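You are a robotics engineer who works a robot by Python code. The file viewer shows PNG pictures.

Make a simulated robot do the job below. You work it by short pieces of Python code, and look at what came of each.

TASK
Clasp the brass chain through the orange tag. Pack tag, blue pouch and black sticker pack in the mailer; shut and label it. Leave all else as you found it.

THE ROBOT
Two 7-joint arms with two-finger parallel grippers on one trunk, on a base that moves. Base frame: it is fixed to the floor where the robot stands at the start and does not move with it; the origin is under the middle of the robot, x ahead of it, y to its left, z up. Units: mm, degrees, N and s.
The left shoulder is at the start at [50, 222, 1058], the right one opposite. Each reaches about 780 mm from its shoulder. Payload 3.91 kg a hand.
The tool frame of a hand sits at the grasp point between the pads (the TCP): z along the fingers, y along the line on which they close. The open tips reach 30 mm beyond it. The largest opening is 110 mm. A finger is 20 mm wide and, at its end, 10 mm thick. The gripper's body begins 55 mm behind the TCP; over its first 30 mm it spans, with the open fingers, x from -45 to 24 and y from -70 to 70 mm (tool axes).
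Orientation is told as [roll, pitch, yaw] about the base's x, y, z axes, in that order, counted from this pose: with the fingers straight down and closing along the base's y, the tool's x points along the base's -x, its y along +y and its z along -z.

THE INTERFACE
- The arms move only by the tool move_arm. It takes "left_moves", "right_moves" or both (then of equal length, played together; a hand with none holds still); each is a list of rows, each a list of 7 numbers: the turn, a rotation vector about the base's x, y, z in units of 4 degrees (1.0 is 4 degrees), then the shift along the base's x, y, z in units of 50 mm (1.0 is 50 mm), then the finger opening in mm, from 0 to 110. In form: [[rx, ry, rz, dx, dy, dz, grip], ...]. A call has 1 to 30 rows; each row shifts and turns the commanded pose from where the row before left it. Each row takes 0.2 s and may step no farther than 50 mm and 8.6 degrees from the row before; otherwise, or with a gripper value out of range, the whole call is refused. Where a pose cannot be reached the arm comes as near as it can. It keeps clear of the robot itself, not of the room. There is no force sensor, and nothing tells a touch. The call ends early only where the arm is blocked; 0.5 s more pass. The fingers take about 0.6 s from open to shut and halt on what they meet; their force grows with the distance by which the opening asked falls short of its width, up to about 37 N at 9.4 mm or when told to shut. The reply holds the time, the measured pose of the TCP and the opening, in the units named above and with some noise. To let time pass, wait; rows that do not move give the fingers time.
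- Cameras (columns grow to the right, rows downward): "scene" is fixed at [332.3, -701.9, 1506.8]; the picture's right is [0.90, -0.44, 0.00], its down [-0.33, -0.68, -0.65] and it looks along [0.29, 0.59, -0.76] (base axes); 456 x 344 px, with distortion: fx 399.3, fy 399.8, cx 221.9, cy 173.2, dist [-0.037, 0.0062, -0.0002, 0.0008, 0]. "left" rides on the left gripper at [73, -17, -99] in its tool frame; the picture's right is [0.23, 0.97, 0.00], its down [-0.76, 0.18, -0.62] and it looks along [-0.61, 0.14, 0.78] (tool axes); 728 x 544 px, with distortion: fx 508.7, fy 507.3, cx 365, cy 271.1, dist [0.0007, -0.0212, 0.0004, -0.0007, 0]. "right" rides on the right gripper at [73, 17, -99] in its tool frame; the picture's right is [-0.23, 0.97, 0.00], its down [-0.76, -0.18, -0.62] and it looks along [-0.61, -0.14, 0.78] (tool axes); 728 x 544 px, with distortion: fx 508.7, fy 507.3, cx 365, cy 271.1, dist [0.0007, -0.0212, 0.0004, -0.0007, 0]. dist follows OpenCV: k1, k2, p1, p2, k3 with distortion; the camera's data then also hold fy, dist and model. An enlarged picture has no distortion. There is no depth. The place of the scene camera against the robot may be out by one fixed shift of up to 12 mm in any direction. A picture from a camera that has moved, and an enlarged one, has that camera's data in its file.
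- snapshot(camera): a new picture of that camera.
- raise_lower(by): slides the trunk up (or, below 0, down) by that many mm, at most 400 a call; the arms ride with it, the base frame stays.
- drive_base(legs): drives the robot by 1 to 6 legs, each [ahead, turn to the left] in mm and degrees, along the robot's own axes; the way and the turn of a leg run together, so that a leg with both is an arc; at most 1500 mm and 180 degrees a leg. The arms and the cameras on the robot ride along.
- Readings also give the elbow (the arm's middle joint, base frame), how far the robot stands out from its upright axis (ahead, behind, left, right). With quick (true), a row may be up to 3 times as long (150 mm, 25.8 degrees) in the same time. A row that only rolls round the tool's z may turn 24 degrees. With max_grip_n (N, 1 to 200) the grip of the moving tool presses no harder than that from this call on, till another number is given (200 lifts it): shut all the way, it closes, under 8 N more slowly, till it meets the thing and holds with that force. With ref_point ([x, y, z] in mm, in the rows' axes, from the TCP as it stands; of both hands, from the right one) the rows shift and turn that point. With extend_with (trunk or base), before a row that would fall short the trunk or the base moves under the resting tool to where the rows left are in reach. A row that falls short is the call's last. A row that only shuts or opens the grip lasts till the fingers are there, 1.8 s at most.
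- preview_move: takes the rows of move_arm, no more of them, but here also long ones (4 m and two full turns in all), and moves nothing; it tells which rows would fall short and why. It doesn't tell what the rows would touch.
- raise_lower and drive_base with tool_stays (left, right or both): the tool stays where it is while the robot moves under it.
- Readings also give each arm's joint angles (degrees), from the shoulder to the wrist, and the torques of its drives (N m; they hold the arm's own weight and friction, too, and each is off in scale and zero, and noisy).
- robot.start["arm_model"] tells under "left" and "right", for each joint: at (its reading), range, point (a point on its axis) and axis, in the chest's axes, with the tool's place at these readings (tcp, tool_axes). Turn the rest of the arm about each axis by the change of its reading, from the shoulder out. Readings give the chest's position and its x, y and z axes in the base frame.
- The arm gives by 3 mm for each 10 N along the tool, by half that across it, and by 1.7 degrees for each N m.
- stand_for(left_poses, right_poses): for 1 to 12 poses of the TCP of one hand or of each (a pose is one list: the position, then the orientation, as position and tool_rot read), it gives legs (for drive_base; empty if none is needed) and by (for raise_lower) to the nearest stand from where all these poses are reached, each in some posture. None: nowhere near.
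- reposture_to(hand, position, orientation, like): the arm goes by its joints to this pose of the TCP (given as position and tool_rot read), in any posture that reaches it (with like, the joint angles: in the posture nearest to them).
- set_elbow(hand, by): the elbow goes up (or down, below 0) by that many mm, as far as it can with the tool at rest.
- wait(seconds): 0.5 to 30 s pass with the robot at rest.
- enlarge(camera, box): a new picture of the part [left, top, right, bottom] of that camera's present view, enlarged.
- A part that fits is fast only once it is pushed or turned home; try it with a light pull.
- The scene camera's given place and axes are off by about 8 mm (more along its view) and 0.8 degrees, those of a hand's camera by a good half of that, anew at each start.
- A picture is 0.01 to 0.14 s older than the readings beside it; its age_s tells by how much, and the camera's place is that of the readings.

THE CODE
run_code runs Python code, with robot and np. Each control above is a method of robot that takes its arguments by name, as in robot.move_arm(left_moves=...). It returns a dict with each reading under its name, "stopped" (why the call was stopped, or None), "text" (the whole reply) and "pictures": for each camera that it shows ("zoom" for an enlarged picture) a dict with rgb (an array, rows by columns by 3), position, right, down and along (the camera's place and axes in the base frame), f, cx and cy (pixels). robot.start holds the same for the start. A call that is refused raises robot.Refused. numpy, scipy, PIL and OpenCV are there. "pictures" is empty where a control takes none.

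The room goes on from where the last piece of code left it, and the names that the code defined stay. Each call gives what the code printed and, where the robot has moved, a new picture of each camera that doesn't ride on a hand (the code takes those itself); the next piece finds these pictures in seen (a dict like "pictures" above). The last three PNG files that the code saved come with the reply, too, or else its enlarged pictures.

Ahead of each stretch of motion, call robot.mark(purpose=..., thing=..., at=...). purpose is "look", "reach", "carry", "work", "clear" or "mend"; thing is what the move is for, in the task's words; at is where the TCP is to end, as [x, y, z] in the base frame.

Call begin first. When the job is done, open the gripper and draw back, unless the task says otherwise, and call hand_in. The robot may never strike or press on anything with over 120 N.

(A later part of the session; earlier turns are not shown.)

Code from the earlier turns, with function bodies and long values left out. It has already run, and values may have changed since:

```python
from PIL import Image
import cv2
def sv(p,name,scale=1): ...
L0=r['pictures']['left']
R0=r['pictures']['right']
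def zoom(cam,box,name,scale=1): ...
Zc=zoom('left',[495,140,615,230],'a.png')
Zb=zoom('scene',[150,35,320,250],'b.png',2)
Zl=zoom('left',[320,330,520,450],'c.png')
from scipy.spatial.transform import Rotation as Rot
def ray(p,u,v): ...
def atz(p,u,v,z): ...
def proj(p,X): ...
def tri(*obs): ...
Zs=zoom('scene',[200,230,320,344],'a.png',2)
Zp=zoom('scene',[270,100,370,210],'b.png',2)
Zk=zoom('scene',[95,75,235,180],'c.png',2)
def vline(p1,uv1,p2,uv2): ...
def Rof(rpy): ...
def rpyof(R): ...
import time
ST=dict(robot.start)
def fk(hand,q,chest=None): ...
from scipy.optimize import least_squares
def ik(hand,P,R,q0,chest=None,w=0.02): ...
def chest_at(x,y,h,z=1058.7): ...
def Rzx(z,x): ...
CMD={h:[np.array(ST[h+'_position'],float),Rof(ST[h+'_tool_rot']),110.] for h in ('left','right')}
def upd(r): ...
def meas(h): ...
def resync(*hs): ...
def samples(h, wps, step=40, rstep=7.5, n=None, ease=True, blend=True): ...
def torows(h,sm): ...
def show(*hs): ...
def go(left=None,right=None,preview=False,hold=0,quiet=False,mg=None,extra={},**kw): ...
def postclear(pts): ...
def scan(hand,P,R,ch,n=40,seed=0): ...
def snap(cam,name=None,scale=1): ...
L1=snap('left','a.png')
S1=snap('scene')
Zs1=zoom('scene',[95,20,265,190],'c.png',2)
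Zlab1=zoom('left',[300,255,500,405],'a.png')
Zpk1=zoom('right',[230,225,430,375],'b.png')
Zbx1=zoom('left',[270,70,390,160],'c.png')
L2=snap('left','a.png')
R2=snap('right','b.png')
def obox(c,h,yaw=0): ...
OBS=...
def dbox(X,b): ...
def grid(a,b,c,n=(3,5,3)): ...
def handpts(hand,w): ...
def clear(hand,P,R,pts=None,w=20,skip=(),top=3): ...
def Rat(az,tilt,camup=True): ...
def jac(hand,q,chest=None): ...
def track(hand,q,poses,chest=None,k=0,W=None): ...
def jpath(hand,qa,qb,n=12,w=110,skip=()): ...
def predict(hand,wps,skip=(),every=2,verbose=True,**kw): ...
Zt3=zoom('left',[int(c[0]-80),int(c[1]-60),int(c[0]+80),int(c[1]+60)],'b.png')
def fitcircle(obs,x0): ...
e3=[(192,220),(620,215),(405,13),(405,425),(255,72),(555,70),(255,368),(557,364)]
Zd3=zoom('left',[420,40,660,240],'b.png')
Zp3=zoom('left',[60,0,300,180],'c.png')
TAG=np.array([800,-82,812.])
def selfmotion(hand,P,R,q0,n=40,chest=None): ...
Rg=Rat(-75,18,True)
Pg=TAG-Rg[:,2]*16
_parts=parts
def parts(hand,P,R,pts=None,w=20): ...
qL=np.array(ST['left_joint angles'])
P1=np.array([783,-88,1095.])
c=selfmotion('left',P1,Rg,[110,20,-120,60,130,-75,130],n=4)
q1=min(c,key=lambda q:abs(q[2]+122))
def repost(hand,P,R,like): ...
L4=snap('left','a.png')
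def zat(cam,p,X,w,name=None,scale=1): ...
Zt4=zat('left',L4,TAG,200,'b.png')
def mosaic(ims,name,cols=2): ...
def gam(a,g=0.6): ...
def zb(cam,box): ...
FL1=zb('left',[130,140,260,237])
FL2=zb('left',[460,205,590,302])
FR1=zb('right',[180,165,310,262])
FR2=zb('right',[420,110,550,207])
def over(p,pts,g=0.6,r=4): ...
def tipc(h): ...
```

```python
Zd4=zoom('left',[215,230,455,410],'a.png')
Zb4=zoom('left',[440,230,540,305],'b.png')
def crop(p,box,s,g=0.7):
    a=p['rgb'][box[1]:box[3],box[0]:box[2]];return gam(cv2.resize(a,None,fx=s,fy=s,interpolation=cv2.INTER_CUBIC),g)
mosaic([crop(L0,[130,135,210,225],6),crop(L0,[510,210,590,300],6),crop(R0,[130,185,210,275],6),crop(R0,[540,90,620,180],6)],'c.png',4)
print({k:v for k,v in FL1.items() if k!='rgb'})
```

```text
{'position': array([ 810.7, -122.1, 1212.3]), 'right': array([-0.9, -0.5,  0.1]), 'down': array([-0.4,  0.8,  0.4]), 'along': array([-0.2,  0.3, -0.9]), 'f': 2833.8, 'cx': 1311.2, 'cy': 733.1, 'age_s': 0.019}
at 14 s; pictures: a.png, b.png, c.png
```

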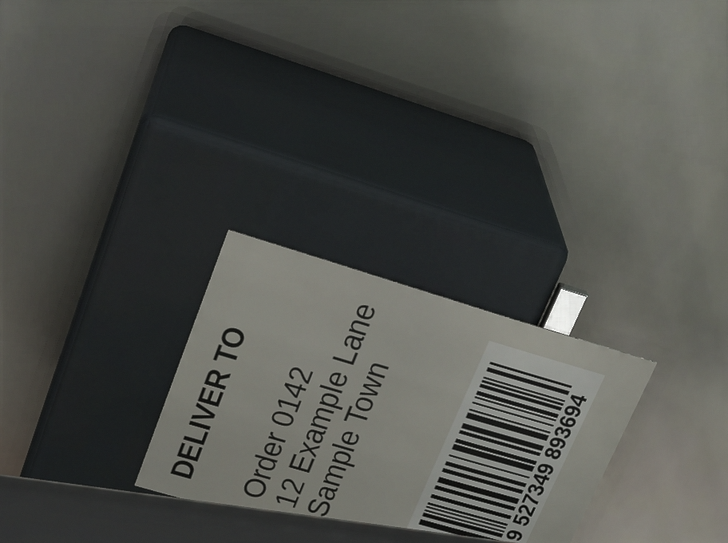

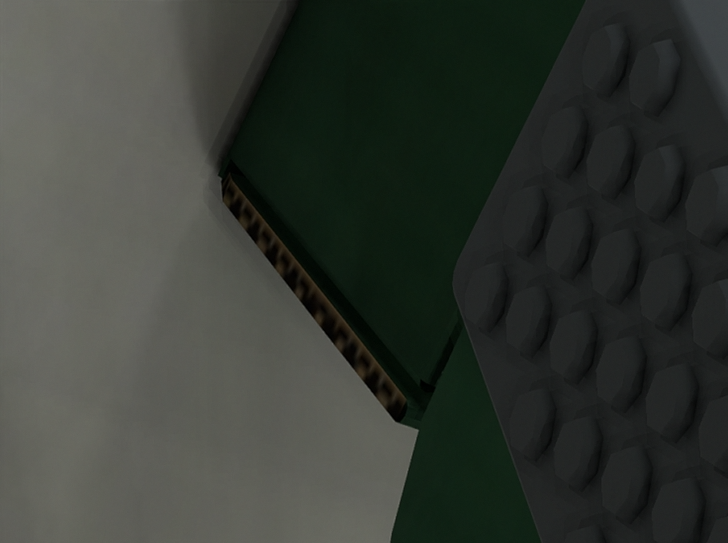

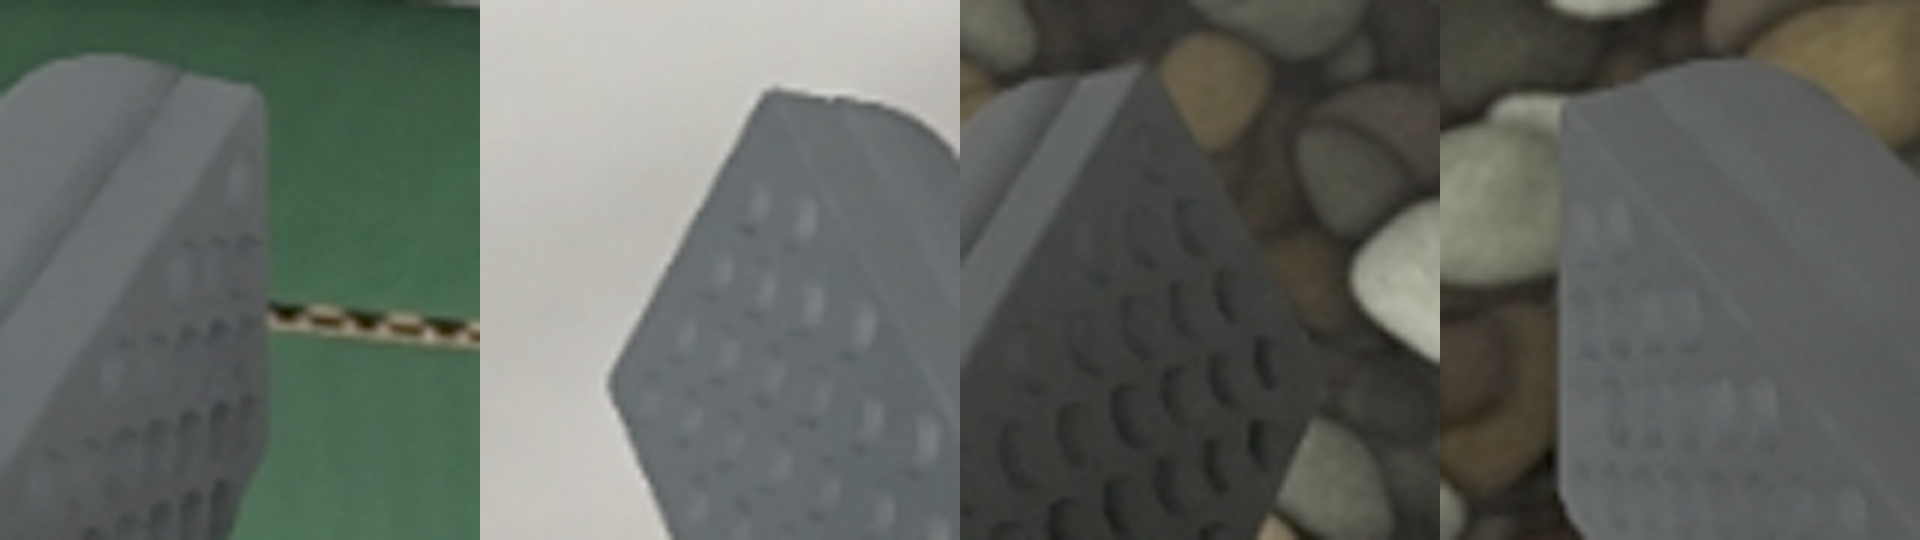

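```python
def axes(p): 
    A=np.array([p['right'],p['down'],p['along']],float).T;U,_,V=np.linalg.svd(A);return U@V
MOUNT={}
for h,lst in (('left',[(L0,[400.2,-59.0,1045.3],[0,.1,0]),(L1,[399.6,-60.3,1174.4],[0,.1,0]),(L2,[623.1,-244.9,1174.7],[0,0,4.5]),(L4,ST['left_position'],ST['left_tool_rot'])]),
              ('right',[(R0,[326.3,-454.7,952.8],[0,0,0]),(R2,[552.5,-492.8,1077.0],[0,-.2,4.4])])):
    ts=[Rof(o).T@(p['position']-np.array(P)) for p,P,o in lst];Rs=[Rof(o).T@axes(p) for p,P,o in lst]
    print(h,np.round(ts,2).tolist());MOUNT[h]=[np.mean(ts,0),Rot.from_matrix(np.array(Rs)).mean().as_matrix()]
    print(np.round(MOUNT[h][1],4).tolist())
CAL={c:np.zeros(6) for c in('left','right','scene')}
def corr(p,cam,cal=None,base=None):
    x=CAL[cam] if cal is None else cal;A=axes(p);q=dict(p)
    pos=p['position']+A@x[:3];A=A@Rot.from_rotvec(np.radians(x[3:])).as_matrix()
    if base is not None:
        Rb=Rot.from_euler('z',base[2],degrees=True).as_matrix();pos=Rb@pos+np.array([base[0],base[1],0]);A=Rb@A
    q['position']=pos;q['right'],q['down'],q['along']=A.T;q['cam']=cam;return q
def intool(p,h):
    q=dict(p);q['position']=MOUNT[h][0];q['right'],q['down'],q['along']=MOUNT[h][1].T;return q
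# finger observations: (hand,pic,u,v,sx,sy,kind,width)
FO=[('left',FL1,458,95,1,-1,'pad',90.2),('left',FL1,386,81,1,-1,'seam',90.2),('left',FL2,1106-728,73,1,1,'pad',90.2),('left',FL2,1163-728,84,1,1,'seam',90.2),('left',FL2,962-728,358,-1,1,'pad',90.2),
    ('right',FR1,354,67,1,-1,'pad',59.9),('right',FR1,290,80,1,-1,'seam',59.9),('right',FR1,490,380,-1,-1,'pad',59.9),('right',FR2,967-728,102,1,1,'pad',59.9),('right',FR2,1038-728,86,1,1,'seam',59.9)]
def c6(x0,y0,u,v): return x0+(u+.5)/6-.5,y0+(v+.5)/6-.5
FO+=[('left',L0,*c6(130,135,264,87),1,-1,'pad',109.9),('left',L0,*c6(130,135,269,450),-1,-1,'pad',109.9),('left',L0,*c6(510,210,769-480,87),1,1,'pad',109.9),('left',L0,*c6(510,210,606-480,382),-1,1,'pad',109.9),
     ('right',R0,*c6(130,185,1149-960,60),1,-1,'pad',109.9),('right',R0,*c6(130,185,1335-960,370),-1,-1,'pad',109.9),('right',R0,*c6(540,90,1559-1440,103),1,1,'pad',109.9),('right',R0,*c6(540,90,1558-1440,495),-1,1,'pad',109.9)]
# static points: name -> [(cam,pic,u,v,old stand?,sigma in native px)]
SP=dict(
 hole=[('left',Zt3,376.5,54,0,.4),('left',Zt4,595,284,0,.4)],sun=[('left',Zt3,431,151,0,.4),('left',Zt4,498.5,331.5,0,.4)],
 m1=[('left',Zt3,341,249,0,.4),('left',Zt4,401,236,0,.4)],m2=[('left',Zt3,475,230,0,.4),('left',Zt4,419,375,0,.4)],
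 labNL=[('left',Zlab1,548,167,1,.5),('left',Zd3,641,134,0,.5),('left',Zl,553,319,1,.5),('scene',Zk,688/2,90/2,0,.5)],
 labNR=[('left',Zlab1,289,145,1,.5),('left',Zd4,657,362,0,.5),('left',Zl,231,296,1,.5)],
 labFL=[('left',Zlab1,471,427,1,.5),('left',Zd3,426,460,0,.5),('left',Zd4,135,485,0,.5)],
 labFR=[('left',Zd3,224,397,0,.5),('left',Zd4,229,230,0,.5)],
 tabNL=[('left',L0,688,93,1,1),('left',L1,613,41,1,1),('scene',Zs1,139/2,415/2,0,.6)],
 clasp=[('left',Zc,235,345,1,.6),('left',L1,497,129,1,1),('scene',Zk,326/2,341/2,0,.6)],
 FLt=[('left',L0,321,203,1,1.5),('left',Zbx1,378,290,1,1.2),('scene',Zk,430/2,467/2,0,.8)],
 FRt=[('left',L1,13,84,1,1.5),('right',Zpk1,633,250,1,1),('scene',Zb,200,301.5,0,.8)],
 FRb=[('left',L1,53,57,1,1.5),('right',Zpk1,617,56,1,1),('scene',Zs,197/2,80/2,0,.8)],
 pk1=[('right',Zpk1,235,357,1,.5),('scene',Zs,555/2,281/2,0,.4),('right',R2,451,26,0,1)],
 pkdot=[('right',Zpk1,168,210,1,.5),('scene',Zs,402.5/2,353/2,0,.4)],
 pktip=[('right',Zpk1,183,288,1,.5),('scene',Zs,486/2,332/2,0,.4)],
 tabNR=[('right',R0,326,280,1,1),('scene',Zs,331/2,687/2,0,.6)],
 wingL=[('left',L1,374,372,1,1.5),('scene',Zs1,569/2,191/2,0,.8),('left',Zd3,627,79,0,1.5)],
 wingR=[('left',L2,152,91,0,1.5),('scene',Zp,386/2,405/2,0,.8)],
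 wingR2=[('left',L2,181,57,0,1.5),('scene',Zp,357/2,537/2,0,.8),('right',R2,645,238,0,1.5)],
 psun=[('left',Zp3,378,201,0,.5),('scene',Zp,439/2,400/2,0,.4)],
 pl1=[('left',Zp3,261,239,0,.5),('scene',Zp,533/2,430/2,0,.5)],pl2=[('left',Zp3,392,273,0,.5),('scene',Zp,467/2,371/2,0,.5)],
 pl3=[('left',Zp3,263,49,0,.5),('scene',Zp,436/2,489/2,0,.5),('right',R2,658,255,0,2)])
FN=dict(left=508.7,right=508.7,scene=399.3)
def BA(verbose=True):
    names=list(SP);X0=[tri(*[(o[1],o[2],o[3]) for o in SP[n]])[0] for n in names]
    pics={id(o[1]):1 for n in names for o in SP[n]}
    def f(x,det=False):
        cal=dict(left=x[0:6],right=x[6:12],scene=x[12:18]);d,t,zt,hw=x[18:22];b=x[22:25];X=x[25:].reshape(-1,3);r=[];lab=[]
        for h,p,u,v,sx,sy,k,w in FO:
            Y=np.array([sx*hw,sy*(w/2+d+(t if k=='seam' else 0)),zt]);r+=list((proj(corr(intool(p,h),h,cal[h]),Y)-[u,v])*508.7/p['f']/.5);lab+=[h+k]*2
        for i,n in enumerate(names):
            for cam,p,u,v,old,s in SP[n]:
                r+=list((proj(corr(p,cam,cal[cam],b if old else None),X[i])-[u,v])*FN[cam]/p['f']/np.hypot(s,.5));lab+=[n+cam]*2
        if det: return np.array(r),lab
        pr=np.r_[x[0:3]/3,x[3:6]/.35,x[6:9]/3,x[9:12]/.35,x[12:15]/9,x[15:18]/.6,(d-.3)/.4,(t-3)/1,(zt-30)/.4,(hw-10)/.3,b/[1,1,.1]]
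        return np.r_[r,pr]
    s=least_squares(f,np.r_[np.zeros(18),.3,3,30,10,0,0,0,np.ravel(X0)],loss='soft_l1',f_scale=2)
    x=s.x;CAL.update(left=x[0:6],right=x[6:12],scene=x[12:18]);r,lab=f(x,True)
    sd=np.sqrt(np.diag(np.linalg.inv(s.jac.T@s.jac)))
    with np.printoptions(precision=2):
        print(CAL,'pad',x[18:22],'base',x[22:25],'rms',np.sqrt((r**2).mean()));print('sd',sd[:22])
    print([(l,round(float(a),1)) for a,l in zip(r,lab) if abs(a)>2])
    PT={n:x[25+3*i:28+3*i] for i,n in enumerate(names)}
    if verbose:
        for n in names: print(n,PT[n])
    return PT
PT=BA()
```

```text
left [[74.37, -17.5, -98.37], [74.37, -16.4, -99.77], [73.46, -15.78, -99.9], [74.04, -17.14, -99.71]]
[[0.2284, -0.7606, -0.6077], [0.9736, 0.1784, 0.1427], [-0.0001, -0.6242, 0.7812]]
right [[73.0, 17.0, -98.3], [72.13, 17.51, -98.25]]
[[-0.2268, -0.7622, -0.6064], [0.974, -0.1769, -0.1419], [0.0009, -0.6227, 0.7824]]
{'left': array([-1.78, -5.54, -1.72, -0.01, -0.07,  0.62]), 'right': array([ 1.75,  2.9 ,  2.12, -0.19, -0.06,  0.35]), 'scene': array([-1.63,  1.63, -8.38,  0.39, -0.33, -0.35])} pad [ 0.89  3.38 30.01  9.73] base [-0.77  0.4   0.03] rms 0.49191013757339036
sd [0.2  0.44 0.6  0.13 0.06 0.05 0.51 0.53 0.65 0.18 0.18 0.08 4.03 5.06
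 2.71 0.31 0.25 0.21 0.18 0.09 0.39 0.06]
[('rightpad', 2.9)]
hole [ 760.5 -107.3  820.8]
sun [774.  -89.6 820.1]
m1 [800.3 -97.9 820.6]
m2 [785.  -74.4 821. ]
labNL [648.4  90.3 874.7]
labNR [656.7  14.9 874.4]
labFL [762.5 102.2 876.1]
labFR [770.1  26.5 876.4]
tabNL [387.1 161.7 800.9]
clasp [485.6  93.2 800.9]
FLt [480.8 -68.  875.1]
FRt [ 506.8 -313.8  874.7]
FRb [ 505.5 -314.2  804.4]
pk1 [ 574.4 -435.3  812.8]
pkdot [ 519.6 -434.9  813. ]
pktip [ 546.2 -440.1  813.3]
tabNR [ 456.8 -509.4  796.9]
wingL [632.    0.3 999.9]
wingR [ 668.7 -349.3 1000.3]
wingR2 [ 668.1 -350.1  943.1]
psun [ 792.2 -244.8  841.9]
pl1 [ 815.3 -272.   842.5]
pl2 [ 810.2 -237.   841.7]
pl3 [ 766.5 -279.9  842.2]
at 14 s; pictures: none, as the robot has not moved
```

```python
t0=time.time();pp=[robot.snapshot(camera='left') for i in range(12)];print(time.time()-t0,pp[0].keys(),pp[0]['text'])
pp=[r['pictures']['left'] for r in pp]
with np.printoptions(precision=3):
    print(np.mean([p['position'] for p in pp],0),np.std([p['position'] for p in pp],0))
    print(np.degrees(np.std([Rot.from_matrix(axes(p)@axes(pp[0]).T).as_rotvec() for p in pp],0)))
e4=[(205,292),(631,298),(415,76),(425,515),(268,138),(570,142),(268,452),(572,452)]
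def edgepts(p,z,c,r):
    # outer rim of the orange field by colour
    a=p['rgb'].astype(float);m=((a[...,0]-a[...,2])>0.45*a[...,0])&(a[...,0]>50)
    m=cv2.morphologyEx(m.astype(np.uint8),cv2.MORPH_CLOSE,np.ones((5,5)))
    cs,_=cv2.findContours(m,cv2.RETR_EXTERNAL,cv2.CHAIN_APPROX_NONE);c=max(cs,key=cv2.contourArea)[:,0]
    return [tuple(map(float,x)) for x in c[::25]]
A3,A4=corr(Zt3,'left'),corr(Zt4,'left')
print(fitcircle([(A3,edgepts(A3,0,0,0)),(A4,edgepts(A4,0,0,0))],[795,-90,820,43]))
print(fitcircle([(A3,e3),(A4,e4)],[795,-90,820,43]))
D4=corr(Zd4,'left');D3=corr(Zd3,'left')
print('disp',atz(D4,178,24,800),atz(D4,533,140,800),atz(D4,570,255,872),atz(D4,145,120,872),atz(D3,627,260,872),atz(D3,435,535,872))
print('box BL bottom',atz(corr(Zb4,'left'),219,177,800))
print('lid top',tri((corr(Zd3,'left'),457,95),(corr(L2,'left'),706,270)), tri((corr(L2,'left'),690,277),(corr(Zs1,'scene'),652/2,104/2)))
```

```text
10.457804679870605 dict_keys(['stopped', 'text', 'taken', 'pictures']) taken
[ 810.7 -122.1 1212.3] [0. 0. 0.]
[0. 0. 0.]
(array([791.2, -87.4, 820.6,  42.3]), np.float64(0.21538032140129104))
(array([791. , -87.4, 821.3,  44. ]), np.float64(0.5046671564767706))
disp [798.4   9.2 800. ] [692.   -2.7 800. ] [690.6  -1.1 872. ] [798.9  10.5 872. ] [680.1 116.3 872. ] [787.7 127.9 872. ]
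box BL bottom [639.2 -50.6 800. ]
lid top (array([ 639.1,  -72.5, 1087.9]), array([0.8, 0.8])) (array([ 639.4,  -87.5, 1097.8]), array([0.8, 0.8]))
at 14 s; pictures: none, as the robot has not moved
```

```python
ZT=800.
OBS.update(table=obox([675,-150,788],[255,338,12],5.9),box=obox([572.5,-182.7,837],[80,125,38],5.9),lid=obox([650,-175,985],[5,116,114],5.9),wings=obox([650,-175,950],[5,178,62],5.9),
  disp=obox([739.5,63,837],[54.5,59.5,38],5.9),label=obox([709,58.5,875],[57,38,2],5.9),pouch=obox([790,-255,821],[70,50,21],5.9),
  post=obox([472,215,900],[26,28,900],5.9),rack=obox([690,505,1300],[240,295,600],5.9))
_snap,_zoom=snap,zoom
def snap(cam,name=None,scale=1):
    p=robot.snapshot(camera=cam)['pictures'][cam]
    if name: sv(p,name,scale)
    q=corr(p,cam);q['raw']=p;return q
def zoom(cam,box,name=None,scale=1):
    p=robot.enlarge(camera=cam,box=[int(round(b)) for b in box])['pictures']['zoom']
    if name: sv(p,name,scale)
    q=corr(p,cam);q['raw']=p;return q
def zat(cam,p,X,w,name=None,scale=1):
    c=proj(p,X);H,W=p['rgb'].shape[:2];h=w*H/W
    x0=np.clip(c[0]-w/2,0,W-w);y0=np.clip(c[1]-h/2,0,H-h)
    return zoom(cam,[x0,y0,x0+w,y0+h],name,scale)
# post again, with corrected cameras
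l0,l1,zs1=corr(L0,'left'),corr(L1,'left'),corr(Zs1,'scene')
print('post',vline(l1,(577,135),zs1,(275/2,365/2))[0],vline(l1,(598,85),zs1,(217/2,383/2))[0], vline(l1,(728,308),zs1,(243/2,200/2))[0],atz(corr(S1,'scene'),160,251,0))
TAG=np.array([791.,-87.4,820.3])
Pg=TAG-Rg[:,2]*19
predict('left',[(Pg+[0,0,60],Rg,110),(Pg,None,None)],skip=(('finger','table'),),every=1)
```

```text
post [486.9 190.4 764.9] [449.5 222.5 695.4] [ 492.2  210.9 1023.5] [468.7 203.2   0. ]
0 [ 783.7  -87.4 1074.8] q [ 112.   18. -119.   63.  131.  -69.  134.] elb [ 518.  108. 1289.] [(10, 'elbow', 'rack'), (11, 'elbow', 'post')] 
1 [ 784.9  -86.2 1038.2] q [ 108.   19. -120.   64.  130.  -65.  134.] elb [ 523.  110. 1272.] [(9, 'elbow', 'rack'), (11, 'elbow', 'post')] 
2 [ 786.1  -85.  1001.5] q [ 105.   18. -121.   64.  129.  -61.  133.] elb [ 528.  109. 1254.] [(10, 'elbow', 'rack'), (13, 'elbow', 'post')] 
3 [787.3 -83.9 964.9] q [ 101.   18. -122.   62.  128.  -58.  132.] elb [ 532.  107. 1235.] [(13, 'elbow', 'rack'), (17, 'elbow', 'post')] 
4 [788.5 -82.7 928.2] q [  97.   17. -123.   60.  127.  -55.  130.] elb [ 536.  102. 1213.] [(18, 'elbow', 'rack'), (23, 'elbow', 'post')] 
5 [789.3 -81.9 891.6] q [  92.   15. -123.   56.  127.  -52.  128.] elb [ 539.   95. 1190.] [(25, 'elbow', 'rack'), (30, 'elbow', 'post')] 
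6 [789.5 -81.7 854.9] q [  87.   14. -123.   52.  127.  -50.  125.] elb [ 541.   86. 1164.] [(32, 'body', 'disp'), (35, 'elbow', 'rack')] 
7 [789.5 -81.7 838.4] q [  85.   13. -123.   49.  127.  -50.  124.] elb [ 541.   81. 1152.] [(22, 'body', 'disp'), (27, 'fore', 'wings')] 
left 8 rows, worst (9, 'elbow', 'rack')
at 14 s; pictures: none, as the robot has not moved
```

```python
robot.mark(purpose='reach',thing='orange tag',at=list(map(float,Pg)))
go(left=[(Pg+[0,-3,110],Rg,110),(Pg+[0,0,35],None,None)],step=35)
L5=snap('left','a.png')
print(fitcircle([(A3,edgepts(A3,0,0,0)),(A4,edgepts(A4,0,0,0)),(L5,edgepts(L5,0,0,0))],[795,-90,820,43]))
Image.fromarray(over(L5,[TAG+44*np.array([np.cos(a),np.sin(a),0]) for a in np.arange(0,6.28,.3)]+[PT['hole']],1,2)).save('a.png')
```

```text
t 15.9 8 rows
left p [787.6 -82.9 873.5] err [-1.9 -1.2  0.1] rerr [-0.1 -0.   0. ] w 109.9 q [90.4, 15.1, -123.0, 55.7, 126.2, -51.4, 127.5] elb [542.4, 92.3, 1177.5]
(array([791.1, -87.5, 820.8,  42.2]), np.float64(0.8688185303692535))
at 16 s; pictures: scene, a.png
```

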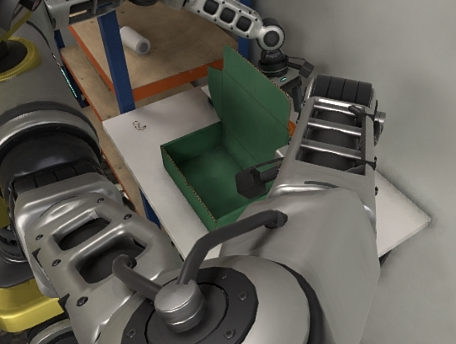

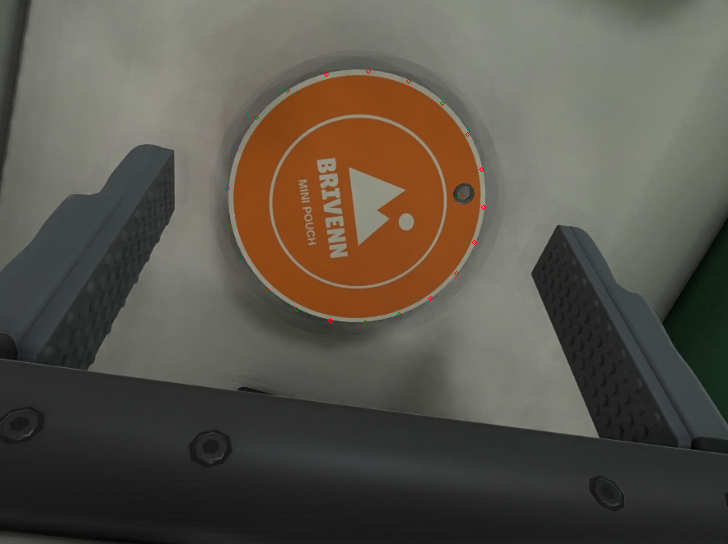

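```python
go(left=[(Pg+[1.2,.6,0],None,104)],step=18)
r=go(left=[(None,None,0)],mg=5)
L6=snap('left','a.png')
```

```text
t 16.8 2 rows
left p [790.9 -81.6 840.2] err [ 0.2 -0.5  1.8] rerr [-0.1 -0.   0. ] w 104.0 q [85.1, 13.3, -121.9, 50.3, 125.5, -50.3, 124.8] elb [540.9, 86.0, 1150.6]
t 18.1 1 rows
left p [790.9 -81.7 840.2] err [ 0.2 -0.6  1.8] rerr [-0.1 -0.   0. ] w 87.1 q [85.2, 13.3, -121.9, 50.4, 125.4, -50.2, 124.8] elb [540.9, 86.0, 1150.6]
at 18 s; pictures: scene, a.png
```

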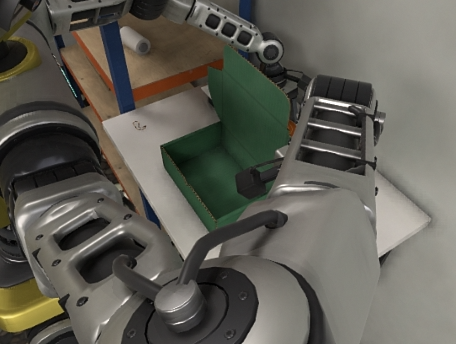

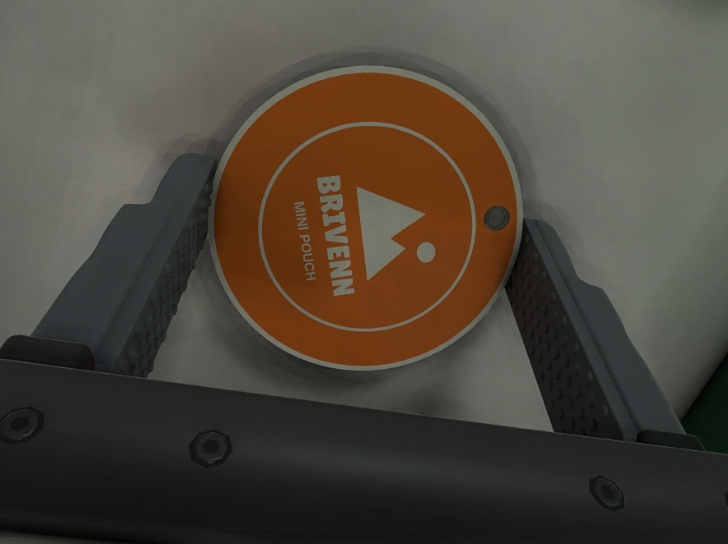

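```python
ang=np.radians(5.9);U=np.array([np.cos(ang),np.sin(ang),0]);V=np.array([-np.sin(ang),np.cos(ang),0]);W=np.array([0,0,1.])
FRC=np.array([506.3,-314.2,875.])
P,R=meas('left');TAGt=R.T@(TAG-P);print('tag in tool',TAGt, 'hole',R.T@(PT['hole']-P))
def brief(hand,P,R,w=20,skip=(),chest=None,n=30,k=5):
    o=scan(hand,P,R,chest,n=n)
    for br in (-1,1):
        oo=[a for a in o if a[0][5]*br>0]
        for q,pts in [oo[i] for i in sorted(set(np.linspace(0,len(oo)-1,min(k,len(oo))).astype(int)))]: print('   ',np.round(q),np.round(pts[3]),clear(hand,P,R,pts,w,skip,2))
for az in (-85,-60,-30):
    Rp=Rat(az,18,True);Pp=FRC+20*U+22*V-Rp@TAGt
    print('place az',az);brief('left',Pp,Rp,100,(('finger','box'),),k=4)
for az,tl,H in ((50,55,FRC-20*U+15*V),(80,50,FRC+10*U-20*V)):
    Rb=Rat(az,tl,False);Pb=H*[1,1,0]+[0,0,826]-Rb@np.array([10,0,30.])
    print('B az',az);brief('right',Pb,Rb,14,(('finger','box'),('finger','table')),k=4)
```

```text
tag in tool [-0.9  1.4 20.6] hole [10.  36.  23.7]
place az -85
    [  16.  -12.  -46.  109.   17. -114.  147.] [352. -58. 911.] [(53, 'elbow', 'table'), (58, 'body', 'box')]
    [  16.  -12.  -46.  109.   17. -114.  147.] [353. -58. 911.] [(53, 'elbow', 'table'), (58, 'body', 'box')]
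    [  34.    2.  -61.  109.   40. -103.  168.] [428.  14. 943.] [(45, 'elbow', 'box'), (57, 'fore', 'box')]
    [  71.   10.  -94.  109.   66.  -72. -169.] [ 529.   62. 1085.] [(57, 'elbow', 'rack'), (58, 'body', 'box')]
    [  16.  -12.  -46.  109. -163.  114.  -33.] [353. -57. 911.] [(53, 'elbow', 'table'), (58, 'body', 'box')]
    [  56.    9.  -81.  109. -122.   85.    4.] [ 499.   57. 1023.] [(58, 'body', 'box'), (59, 'elbow', 'rack')]
    [  64.   10.  -88.  109. -118.   78.    8.] [ 517.   62. 1055.] [(56, 'elbow', 'rack'), (57, 'elbow', 'post')]
    [ 126.  -22. -142.  109.  -50.    7.   -2.] [ 491.  -96. 1332.] [(58, 'body', 'box'), (60, 'body', 'lid')]
place az -60
    [  13.  -11.  -50.  113.    8. -112.  171.] [339. -58. 907.] [(56, 'elbow', 'table'), (58, 'body', 'box')]
    [   2.  -22.  -43.  113.   -9. -112.  154.] [ 286. -113.  915.] [(58, 'body', 'box'), (63, 'finger', 'table')]
    [  28.   -1.  -61.  113.   25. -107. -171.] [402.  -4. 926.] [(40, 'elbow', 'box'), (53, 'fore', 'box')]
    [  65.    8.  -91.  113.   54.  -81. -141.] [ 520.   53. 1058.] [(55, 'elbow', 'wings'), (58, 'body', 'box')]
    [  21.   -6.  -55.  113. -163.  110.    1.] [371. -29. 913.] [(47, 'elbow', 'table'), (50, 'elbow', 'box')]
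    [  52.    7.  -81.  113. -134.   91.   31.] [ 489.   46. 1005.] [(58, 'body', 'box'), (63, 'finger', 'table')]
    [  55.    8.  -83.  113. -132.   89.   33.] [ 497.   49. 1017.] [(58, 'body', 'box'), (63, 'finger', 'table')]
    [  93.    2. -114.  113. -113.   55.   55.] [ 551.   23. 1193.] [(58, 'body', 'box'), (63, 'finger', 'table')]
place az -30
    [   8.  -16.  -53.  112.   -9. -112. -165.] [313. -82. 907.] [(56, 'cam', 'lid'), (57, 'cam', 'wings')]
    [  46.    2.  -79.  112.   33. -103. -121.] [471.  16. 981.] [(56, 'cam', 'lid'), (57, 'cam', 'wings')]
    [  59.    3.  -88.  112.   43.  -95. -111.] [ 508.   25. 1030.] [(51, 'elbow', 'wings'), (56, 'cam', 'lid')]
    [  2. -20. -50. 112. 163. 111.   7.] [ 286. -106.  911.] [(56, 'cam', 'lid'), (57, 'cam', 'wings')]
    [ -0. -22. -49. 112. 160. 110.   4.] [ 276. -115.  915.] [(56, 'cam', 'lid'), (57, 'cam', 'wings')]
    [  46.    2.  -79.  112. -147.  103.   59.] [471.  16. 981.] [(56, 'cam', 'lid'), (57, 'cam', 'wings')]
    [  96.   -5. -116.  112. -115.   62.   92.] [ 550.  -13. 1207.] [(56, 'cam', 'lid'), (57, 'cam', 'wings')]
B az 50
    [-47.  -5.   4. 140.  47. -61. -63.] [  84. -427.  968.] [(53, 'cam', 'table'), (61, 'body', 'box')]
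    [-42.  39. -17. 140.  25. -32. -12.] [ 162. -629.  997.] [(53, 'cam', 'table'), (61, 'body', 'box')]
    [-14.  65. -52. 140. -19. -30.  50.] [ 287. -698. 1044.] [(53, 'cam', 'table'), (61, 'body', 'box')]
    [  44.   67. -116.  140.  -40.  -42.   85.] [ 394. -695. 1085.] [(53, 'cam', 'table'), (61, 'body', 'box')]
    [ 169.  114.  124.  140.  159.   31. -127.] [ 293. -699. 1047.] [(53, 'cam', 'table'), (61, 'body', 'box')]
    [ 169.  114.  124.  140.  159.   31. -127.] [ 293. -699. 1047.] [(53, 'cam', 'table'), (61, 'body', 'box')]
    [  36.   69. -107.  140.  142.   40.  -99.] [ 378. -698. 1079.] [(53, 'cam', 'table'), (61, 'body', 'box')]
    [  66.   60. -141.  140.  135.   51.  -82.] [ 449. -673. 1105.] [(53, 'cam', 'table'), (61, 'body', 'box')]
B az 80
    [-22.  29.   2. 127.  71. -75. -61.] [ 219. -583.  936.] [(27, 'cam', 'table'), (66, 'body', 'box')]
    [-22.  29.   2. 127.  71. -75. -61.] [ 219. -584.  936.] [(27, 'cam', 'table'), (66, 'body', 'box')]
    [ -4.  69. -36. 127.  85. -34. -50.] [ 317. -706. 1064.] [(27, 'cam', 'table'), (66, 'body', 'box')]
    [ 36.  76. -82. 127.  90. -19. -49.] [ 365. -713. 1113.] [(27, 'cam', 'table'), (66, 'body', 'box')]
    [-16.  59. -20. 127. -99.  45. 128.] [ 282. -686. 1025.] [(27, 'cam', 'table'), (66, 'body', 'box')]
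    [ 34.  76. -80. 127. -90.  20. 131.] [ 364. -714. 1112.] [(27, 'cam', 'table'), (66, 'body', 'box')]
    [ 35.  76. -81. 127. -90.  19. 131.] [ 365. -713. 1113.] [(27, 'cam', 'table'), (66, 'body', 'box')]
    [  91.   68. -145.  127.  -25.    2.   75.] [ 431. -696. 1171.] [(27, 'cam', 'table'), (66, 'body', 'box')]
at 18 s; pictures: none, as the robot has not moved
```

```python
FLC=np.array([480.6,-67.6,875.])
for az in (-110,-125,-137):
    Rp=Rat(az,18,True);Pp=FLC+11*U-14*V-Rp@TAGt
    print('place az',az)
    for q in selfmotion('left',Pp,Rp,[70,30,-90,120,80,-80,130],n=20)[::3]: print('   ',np.round(q),np.round(fk('left',q)[2][3]),clear('left',Pp,Rp,fk('left',q)[2],100,(('finger','box'),),2))
H=FLC-19*U+8*V
Rb=Rat(-42,55,False);Pb=H*[1,1,0]+[0,0,826]-Rb@np.array([10,0,30.])
print('B');brief('left',Pb,Rb,10,(('finger','box'),('finger','table')),k=5)
zc=corr(Zc,'left')
balls=[(244,304),(254,283),(271,264),(294,251),(319,250),(341,258),(356,271),(373,285),(391,296),(413,303),(437,307),(462,305),(487,296),(510,281),(523,259),(521,238),(508,221),(487,211),(463,209),(439,207),(414,205),(390,202),(365,198),(341,195),(316,194),(290,199),(265,208),(241,222),(222,240),(208,261),(198,283),(191,305),(188,327),(196,345),(212,359)]
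BW=np.array([atz(zc,u,v,801.2) for u,v in balls]);print(BW[::3,:2],np.linalg.norm(np.diff(BW,axis=0),axis=1).mean())
for az,tl in ((90,30),(45,30),(20,30)):
    Rk=Rat(az,tl,False);Pk=np.r_[BW[17,:2],800]-Rk@np.array([10,0,30.])
    print('pinch',az);brief('left',Pk,Rk,10,(('finger','table'),),k=4)
```

```text
place az -110
    [ 110.   39. -139.  130.   92.  -37.  144.] [ 470.  201. 1255.] [(-87, 'elbow', 'post'), (-70, 'upper', 'post')]
    [  95.   48. -121.  130.   86.  -52.  143.] [ 449.  234. 1194.] [(-77, 'elbow', 'post'), (-60, 'fore', 'post')]
    [  78.   52. -102.  130.   81.  -64.  142.] [ 427.  247. 1139.] [(-55, 'elbow', 'post'), (-45, 'fore', 'post')]
    [ 59.  53. -81. 130.  77. -75. 140.] [ 406.  246. 1088.] [(-34, 'elbow', 'post'), (-34, 'fore', 'post')]
    [ 42.  49. -62. 130.  72. -87. 136.] [ 382.  232. 1035.] [(-13, 'fore', 'post'), (-11, 'elbow', 'post')]
    [  26.   40.  -43.  130.   66. -101.  131.] [356. 199. 980.] [(17, 'fore', 'post'), (19, 'elbow', 'post')]
place az -125
    [ 114.   31. -144.  126.  106.  -34.  121.] [ 485.  173. 1278.] [(-57, 'elbow', 'rack'), (-56, 'elbow', 'post')]
    [ 101.   42. -128.  126.   95.  -49.  125.] [ 467.  214. 1219.] [(-93, 'elbow', 'post'), (-76, 'upper', 'post')]
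    [  85.   48. -109.  126.   89.  -63.  126.] [ 447.  234. 1160.] [(-75, 'elbow', 'post'), (-60, 'fore', 'post')]
    [ 67.  50. -89. 126.  83. -75. 125.] [ 426.  239. 1105.] [(-55, 'elbow', 'post'), (-42, 'fore', 'post')]
    [ 49.  48. -69. 126.  78. -87. 123.] [ 404.  229. 1052.] [(-31, 'elbow', 'post'), (-26, 'fore', 'post')]
    [  33.   41.  -50.  126.   71. -100.  119.] [378. 203. 996.] [(-3, 'elbow', 'post'), (1, 'fore', 'post')]
place az -137
    [ 114.   29. -143.  124.  111.  -37.  106.] [ 492.  161. 1280.] [(-45, 'elbow', 'rack'), (-44, 'elbow', 'post')]
    [ 102.   39. -128.  124.  100.  -52.  112.] [ 477.  203. 1222.] [(-87, 'elbow', 'post'), (-70, 'upper', 'post')]
    [  86.   46. -109.  124.   92.  -66.  113.] [ 458.  225. 1162.] [(-85, 'elbow', 'post'), (-68, 'upper', 'post')]
    [ 68.  48. -89. 124.  86. -78. 113.] [ 437.  230. 1105.] [(-65, 'elbow', 'post'), (-52, 'fore', 'post')]
    [ 51.  45. -70. 124.  80. -91. 112.] [ 414.  221. 1050.] [(-41, 'elbow', 'post'), (-31, 'fore', 'post')]
    [  35.   39.  -51.  124.   72. -104.  108.] [388. 193. 993.] [(-13, 'elbow', 'post'), (-4, 'fore', 'post')]
B
    [-48.   5.   8. 139.  56. -58. -61.] [ 45.  23. 973.] [(47, 'cam', 'table'), (63, 'body', 'table')]
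    [-48.  45.  -9. 139.  36. -26. -18.] [  95.  207. 1028.] [(47, 'cam', 'table'), (63, 'body', 'table')]
    [-34.  66. -30. 139. -11. -21.  40.] [ 174.  272. 1069.] [(47, 'cam', 'table'), (63, 'body', 'table')]
    [ 19.  77. -89. 139. -42. -30.  82.] [ 259.  296. 1103.] [(47, 'cam', 'table'), (63, 'body', 'table')]
    [  45.   76. -117.  139.  -47.  -34.   90.] [ 289.  296. 1114.] [(47, 'cam', 'table'), (63, 'body', 'table')]
    [ 169.  105.  123.  139.  147.   25. -112.] [ 224.  290. 1090.] [(47, 'cam', 'table'), (63, 'body', 'table')]
    [ 169.  105.  123.  139.  147.   25. -112.] [ 224.  290. 1090.] [(47, 'cam', 'table'), (63, 'body', 'table')]
    [  14.   77.  -84.  139.  139.   29. -100.] [ 254.  295. 1101.] [(47, 'cam', 'table'), (63, 'body', 'table')]
    [ 27.  77. -98. 139. 136.  31. -96.] [ 269.  296. 1107.] [(47, 'cam', 'table'), (63, 'body', 'table')]
    [  58.   73. -131.  139.  130.   38.  -85.] [ 310.  294. 1120.] [(47, 'cam', 'table'), (63, 'body', 'table')]
[[480.4  91.1]
 [472.1  94. ]
 [473.  102.9]
 [475.6 112. ]
 [472.7 120.7]
 [464.2 121. ]
 [462.  112. ]
 [463.1 102.7]
 [464.1  93.2]
 [469.7  85.8]
 [478.9  84.1]
 [487.3  87.6]] 3.157461103334183
pinch 90
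    [ -16.    3.   -4.  131.  -31. -112.   78.] [192.  18. 893.] [(19, 'cam', 'box'), (51, 'cam', 'table')]
    [-15. -22.   9. 131. -47. -95.  57.] [ 211. -103.  912.] [(19, 'cam', 'box'), (51, 'cam', 'table')]
    [  17.   56.  -55.  131.   27. -114.  145.] [ 297.  250. 1016.] [(19, 'cam', 'box'), (37, 'fore', 'post')]
    [  67.   59. -112.  131.   45.  -98.  167.] [ 385.  266. 1112.] [(-13, 'fore', 'post'), (-8, 'elbow', 'post')]
    [-15.   8.  -6. 131. 153. 114. -98.] [192.  41. 895.] [(19, 'cam', 'box'), (51, 'cam', 'table')]
    [ -16.  -13.    4.  131.  138.  102. -116.] [200. -62. 900.] [(19, 'cam', 'box'), (51, 'cam', 'table')]
    [  17.   56.  -55.  131. -153.  114.  -35.] [ 298.  250. 1016.] [(19, 'cam', 'box'), (37, 'fore', 'post')]
    [  57.   61. -100.  131. -138.  102.  -17.] [ 367.  269. 1093.] [(-2, 'fore', 'post'), (9, 'elbow', 'post')]
pinch 45
    [-32.   3.   5. 140. -13. -85.  37.] [112.  16. 923.] [(37, 'body', 'post'), (48, 'finger', 'post')]
    [-32.  28.  -5. 140.  -6. -89.  63.] [120. 137. 951.] [(37, 'body', 'post'), (48, 'finger', 'post')]
    [169. 115. 142. 140.   7. -89. 103.] [ 223.  273. 1049.] [(37, 'body', 'post'), (48, 'finger', 'post')]
    [  60.   72. -116.  140.   14.  -84.  129.] [ 321.  293. 1123.] [(37, 'body', 'post'), (45, 'fore', 'post')]
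    [ -29.  -17.   14.  140.  163.   80. -163.] [139. -81. 925.] [(37, 'body', 'post'), (48, 'finger', 'post')]
    [ -29.  -17.   14.  140.  163.   80. -163.] [139. -81. 925.] [(37, 'body', 'post'), (48, 'finger', 'post')]
    [ -29.  -17.   14.  140.  163.   80. -163.] [140. -81. 925.] [(37, 'body', 'post'), (48, 'finger', 'post')]
    [ -29.  -17.   14.  140.  163.   80. -163.] [140. -82. 925.] [(37, 'body', 'post'), (48, 'finger', 'post')]
pinch 20
    [-32. -11.  22. 141.   7. -78.  -8.] [119. -51. 926.] [(7, 'body', 'post'), (39, 'body', 'rack')]
    [-41.  27.   7. 141.   9. -73.  33.] [ 83. 132. 974.] [(7, 'body', 'post'), (39, 'body', 'rack')]
    [169.  98. 135. 141.   4. -65.  96.] [ 234.  301. 1127.] [(7, 'body', 'post'), (39, 'body', 'rack')]
    [  59.   83. -118.  141.    3.  -65.  105.] [ 270.  304. 1150.] [(7, 'body', 'post'), (39, 'body', 'rack')]
at 18 s; pictures: none, as the robot has not moved
```

```python
Rp=Rat(-122,18,True);Cp=FRC+11*U+14*V
Pp=Cp-Rp@TAGt;print(Pp,'hole',Pp+Rp@np.array([10,36,23.7]))
wp=[(Pg+[-2,-4,120],None,None),([778,-105,1170],Rat(-85,18,True),None),([600,-240,1170],Rat(-110,18,True),None),([545,-285,1060],Rp,None),(Pp+[0,0,75],None,None)]
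CMD['left'][2]=88
predict('left',wp,every=2)
CMD['left'][2]=0
```

```text
[ 519.9 -295.2  894.9] hole [ 480.4 -290.4  875.5]
0 [790.1 -82.  859.8] q [  88.   14. -122.   53.  126.  -51.  126.] elb [ 540.   89. 1164.] [(28, 'finger', 'table'), (32, 'elbow', 'rack')] 
2 [788.  -85.1 937.9] q [  98.   17. -121.   61.  126.  -56.  131.] elb [ 535.  104. 1215.] [(16, 'elbow', 'rack'), (20, 'elbow', 'post')] 
4 [ 784.9  -90.9 1015.7] q [ 106.   18. -119.   63.  129.  -64.  131.] elb [ 527.  107. 1254.] [(12, 'elbow', 'rack'), (15, 'elbow', 'post')] 
6 [ 781.4  -98.  1093.4] q [ 112.   17. -115.   59.  132.  -74.  128.] elb [ 519.   98. 1286.] [(20, 'elbow', 'rack'), (21, 'elbow', 'post')] 
8 [ 771.3 -109.7 1162.3] q [ 117.   14. -112.   54.  135.  -83.  126.] elb [ 513.   83. 1313.] [(34, 'elbow', 'rack'), (35, 'elbow', 'post')] 
10 [ 714.8 -152.9 1170. ] q [ 121.   16. -110.   69.  136.  -80.  129.] elb [ 500.   93. 1331.] [(24, 'elbow', 'rack'), (25, 'elbow', 'post')] 
12 [ 652.6 -200.1 1170. ] q [ 124.   15. -107.   82.  137.  -77.  132.] elb [ 493.   88. 1345.] [(27, 'elbow', 'rack'), (28, 'elbow', 'post')] 
14 [ 596.8 -242.9 1155.6] q [ 125.   12. -104.   90.  137.  -72.  134.] elb [ 494.   72. 1350.] [(26, 'finger', 'lid'), (43, 'elbow', 'rack')] 
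16 [ 562.1 -271.  1094.2] q [ 121.    8. -106.   98.  133.  -63.  134.] elb [ 509.   52. 1332.] [(32, 'finger', 'lid'), (34, 'body', 'lid')] 
18 [ 535.  -289.1 1024.2] q [ 116.    3. -111.  102.  127.  -54.  136.] elb [ 524.   27. 1309.] [(23, 'body', 'lid'), (54, 'finger', 'lid')] 
20 [ 519.9 -295.2  969.9] q [ 112.   -1. -117.  104.  121.  -45.  140.] elb [ 533.    7. 1289.] [(39, 'body', 'lid'), (45, 'body', 'wings')] 
left 21 rows, worst (12, 'elbow', 'rack')
at 18 s; pictures: none, as the robot has not moved
```

```python
robot.mark(purpose='carry',thing='orange tag',at=list(map(float,Pp)))
go(left=[(Pg+[-1,-6,110],None,None)],step=30)
L7=snap('left','a.png')
```

```text
t 19.5 5 rows
left p [787.6 -88.2 948.9] err [-0.9 -0.5  0.5] rerr [-0.1 -0.1  0. ] w 87.1 q [99.3, 16.9, -122.4, 61.5, 127.6, -56.2, 131.5] elb [539.7, 103.5, 1222.7]
at 19 s; pictures: scene, a.png
```

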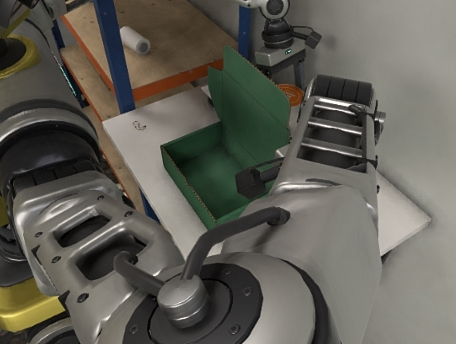

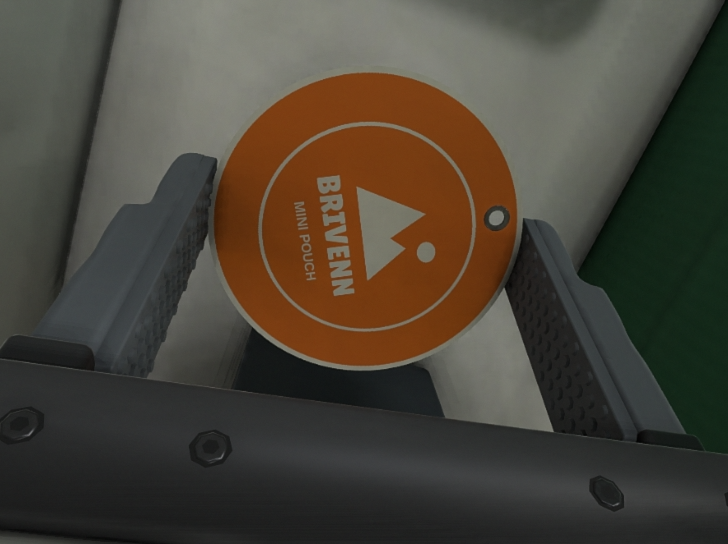

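```python
Zh7=zoom('left',[470,195,530,240],'b.png')
wp=[([778,-108,1170],Rat(-85,18,True),None),([590,-245,1170],Rat(-108,18,True),None),([522,-288,1100],Rp,None),(Pp+[0,0,90],None,None)]
robot.mark(purpose='carry',thing='orange tag',at=list(map(float,Pp)))
go(left=wp)
L8=snap('left','a.png')
```

```text
t 23.4 18 rows
left p [ 520.1 -294.4  983.2] err [ 0.2  0.8 -1.7] rerr [0.1 0.1 0.1] w 87.1 q [114.3, -1.0, -116.4, 103.9, 123.7, -45.8, 139.0] elb [531.2, 9.6, 1302.4]
at 24 s; pictures: scene, b.png, a.png
```

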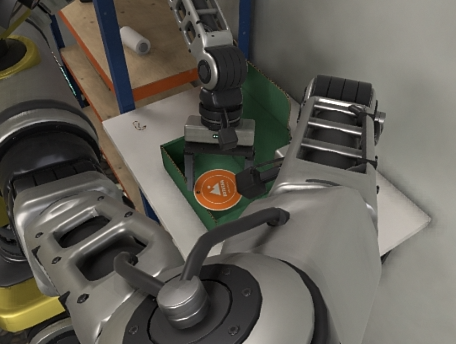

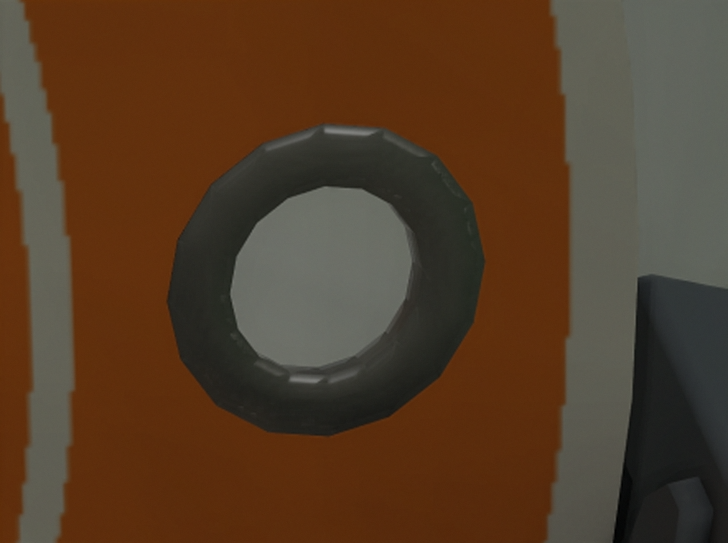

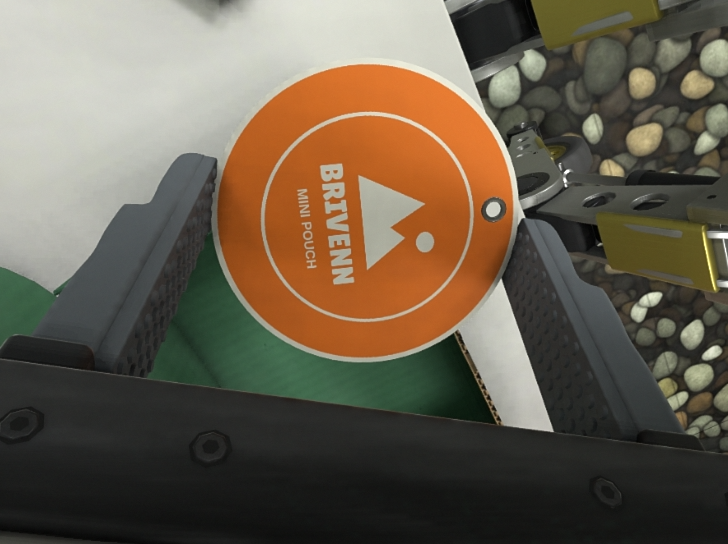

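```python
def contour(p):
    a=p['rgb'].astype(float);m=((a[...,0]-a[...,2])>0.45*a[...,0])&(a[...,0]>50)&(a[...,1]<0.68*a[...,0])
    m=cv2.morphologyEx(m.astype(np.uint8),cv2.MORPH_CLOSE,np.ones((5,5)))
    cs,_=cv2.findContours(m,cv2.RETR_EXTERNAL,cv2.CHAIN_APPROX_NONE);return max(cs,key=cv2.contourArea)[:,0].astype(float)
def disc(p,c0,r=42.2):
    uv=contour(p)[::8];rs=[ray(p,u,v) for u,v in uv];o=rs[0][0];D=np.array([d for _,d in rs])
    def f(x):
        n=np.array([x[3],x[4],1.]);X=o+D*(((x[:3]-o)@n)/(D@n))[:,None];return np.linalg.norm(X-x[:3],axis=1)-r
    s=least_squares(f,np.r_[c0,0,0],loss='soft_l1',f_scale=.2);return s.x[:3],np.degrees(s.x[3:]),np.abs(s.fun).mean()
print(disc(L6,TAG),disc(L7,TAG+[0,0,110]));d8=disc(L8,Cp+[0,0,90]);print(d8)
P,R=meas('left');print('in tool',R.T@(d8[0]-P),'hole',atz(L8,494.5,209,d8[0][2]))
for uv in [(457,333),(500,424)]:
    X=atz(L8,*uv,873);print(X,(X-FRC)@U,(X-FRC)@V)
X=atz(L8,57,296,875);print(X,(X-FRC)@U,(X-FRC)@V)
```

```text
(array([791. , -88.8, 820.1]), array([-0. , -0.1]), np.float64(0.06966837561746617)) (array([790.3, -93.8, 930. ]), array([-0.3, -0. ]), np.float64(0.07134760044581806))
(array([ 517.1, -302. ,  960.2]), array([-2.5, -3.3]), np.float64(0.061471189336916046))
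in tool [ 0.5 -1.5 24.4] hole [ 481.7 -292.6  960.2]
[ 496.4 -204.9  873. ] 1.4350873109215223 109.75848205916836
[ 490.  -140.3  873. ] 1.6187600931609751 174.65665389284564
[ 665.8 -296.7  875. ] 160.48812190251888 1.0475112900268584
at 24 s; pictures: none, as the robot has not moved
```

```python
Pd=CMD['left'][0]+np.array([-.8,2.9,-83.0])
robot.mark(purpose='carry',thing='orange tag',at=list(map(float,Pd)))
go(left=[(Pd+[0,0,14],None,None),(Pd,None,None)],step=22,mg=8)
L9=snap('left','a.png');d9=disc(L9,Cp);print(d9,(d9[0]-FRC)@U,(d9[0]-FRC)@V)
```

```text
t 25.2 5 rows
left p [ 522.3 -291.8  905.1] err [3.2 0.5 3.2] rerr [-0.6 -0.6  0.2] w 61.7 q [106.4, -5.3, -125.5, 101.4, 115.9, -35.9, 140.4] elb [545.0, -12.1, 1261.2]
(array([ 496.3, -342.2,  983.3]), array([   63.3, -1491. ]), np.float64(9.112398944572513e-14)) -12.857214596192673 -26.770279641917192
at 25 s; pictures: scene, a.png
```

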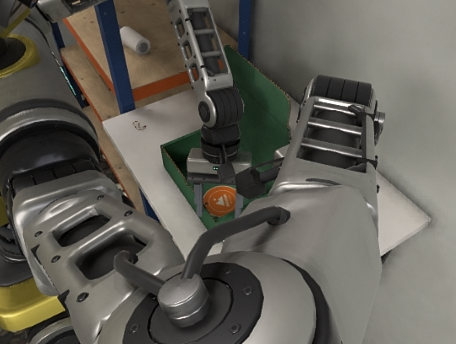

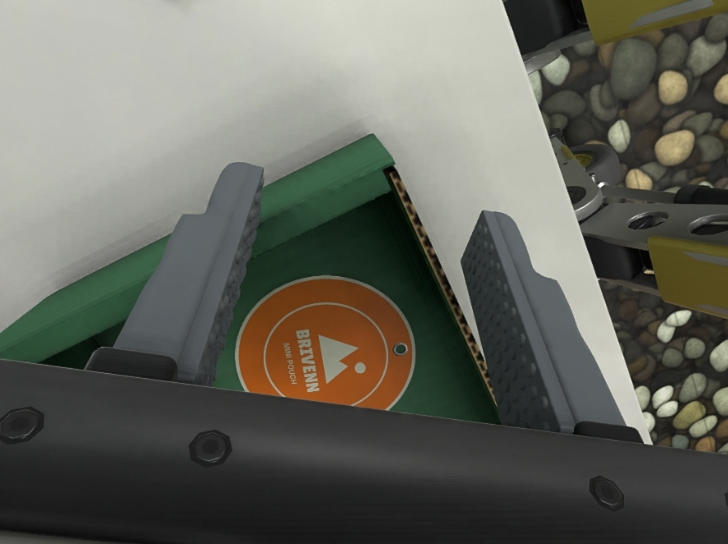

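```python
robot.mark(purpose='mend',thing='orange tag',at=[525,-275,950])
CMD['left'][2]=66
go(left=[(Pd+[2,0,15],None,68),(Pd+[5,17,50],None,100)],step=22)
L10=snap('left','a.png');d10=disc(L10,[540,-260,803]);print(d10,(d10[0]-FRC)@U,(d10[0]-FRC)@V)
```

```text
t 26.7 4 rows
left p [ 523.2 -275.8  952.7] err [-0.9 -0.5  0.8] rerr [-0.3 -0.1  0.1] w 99.9 q [111.2, 0.9, -120.6, 105.8, 119.4, -41.9, 138.6] elb [538.2, 19.4, 1285.5]
(array([ 562. , -222.2,  798.1]), array([-23.9, -52.4]), np.float64(0.14349612810761553)) 64.88441123511161 85.8188207953156
at 27 s; pictures: scene, a.png
```

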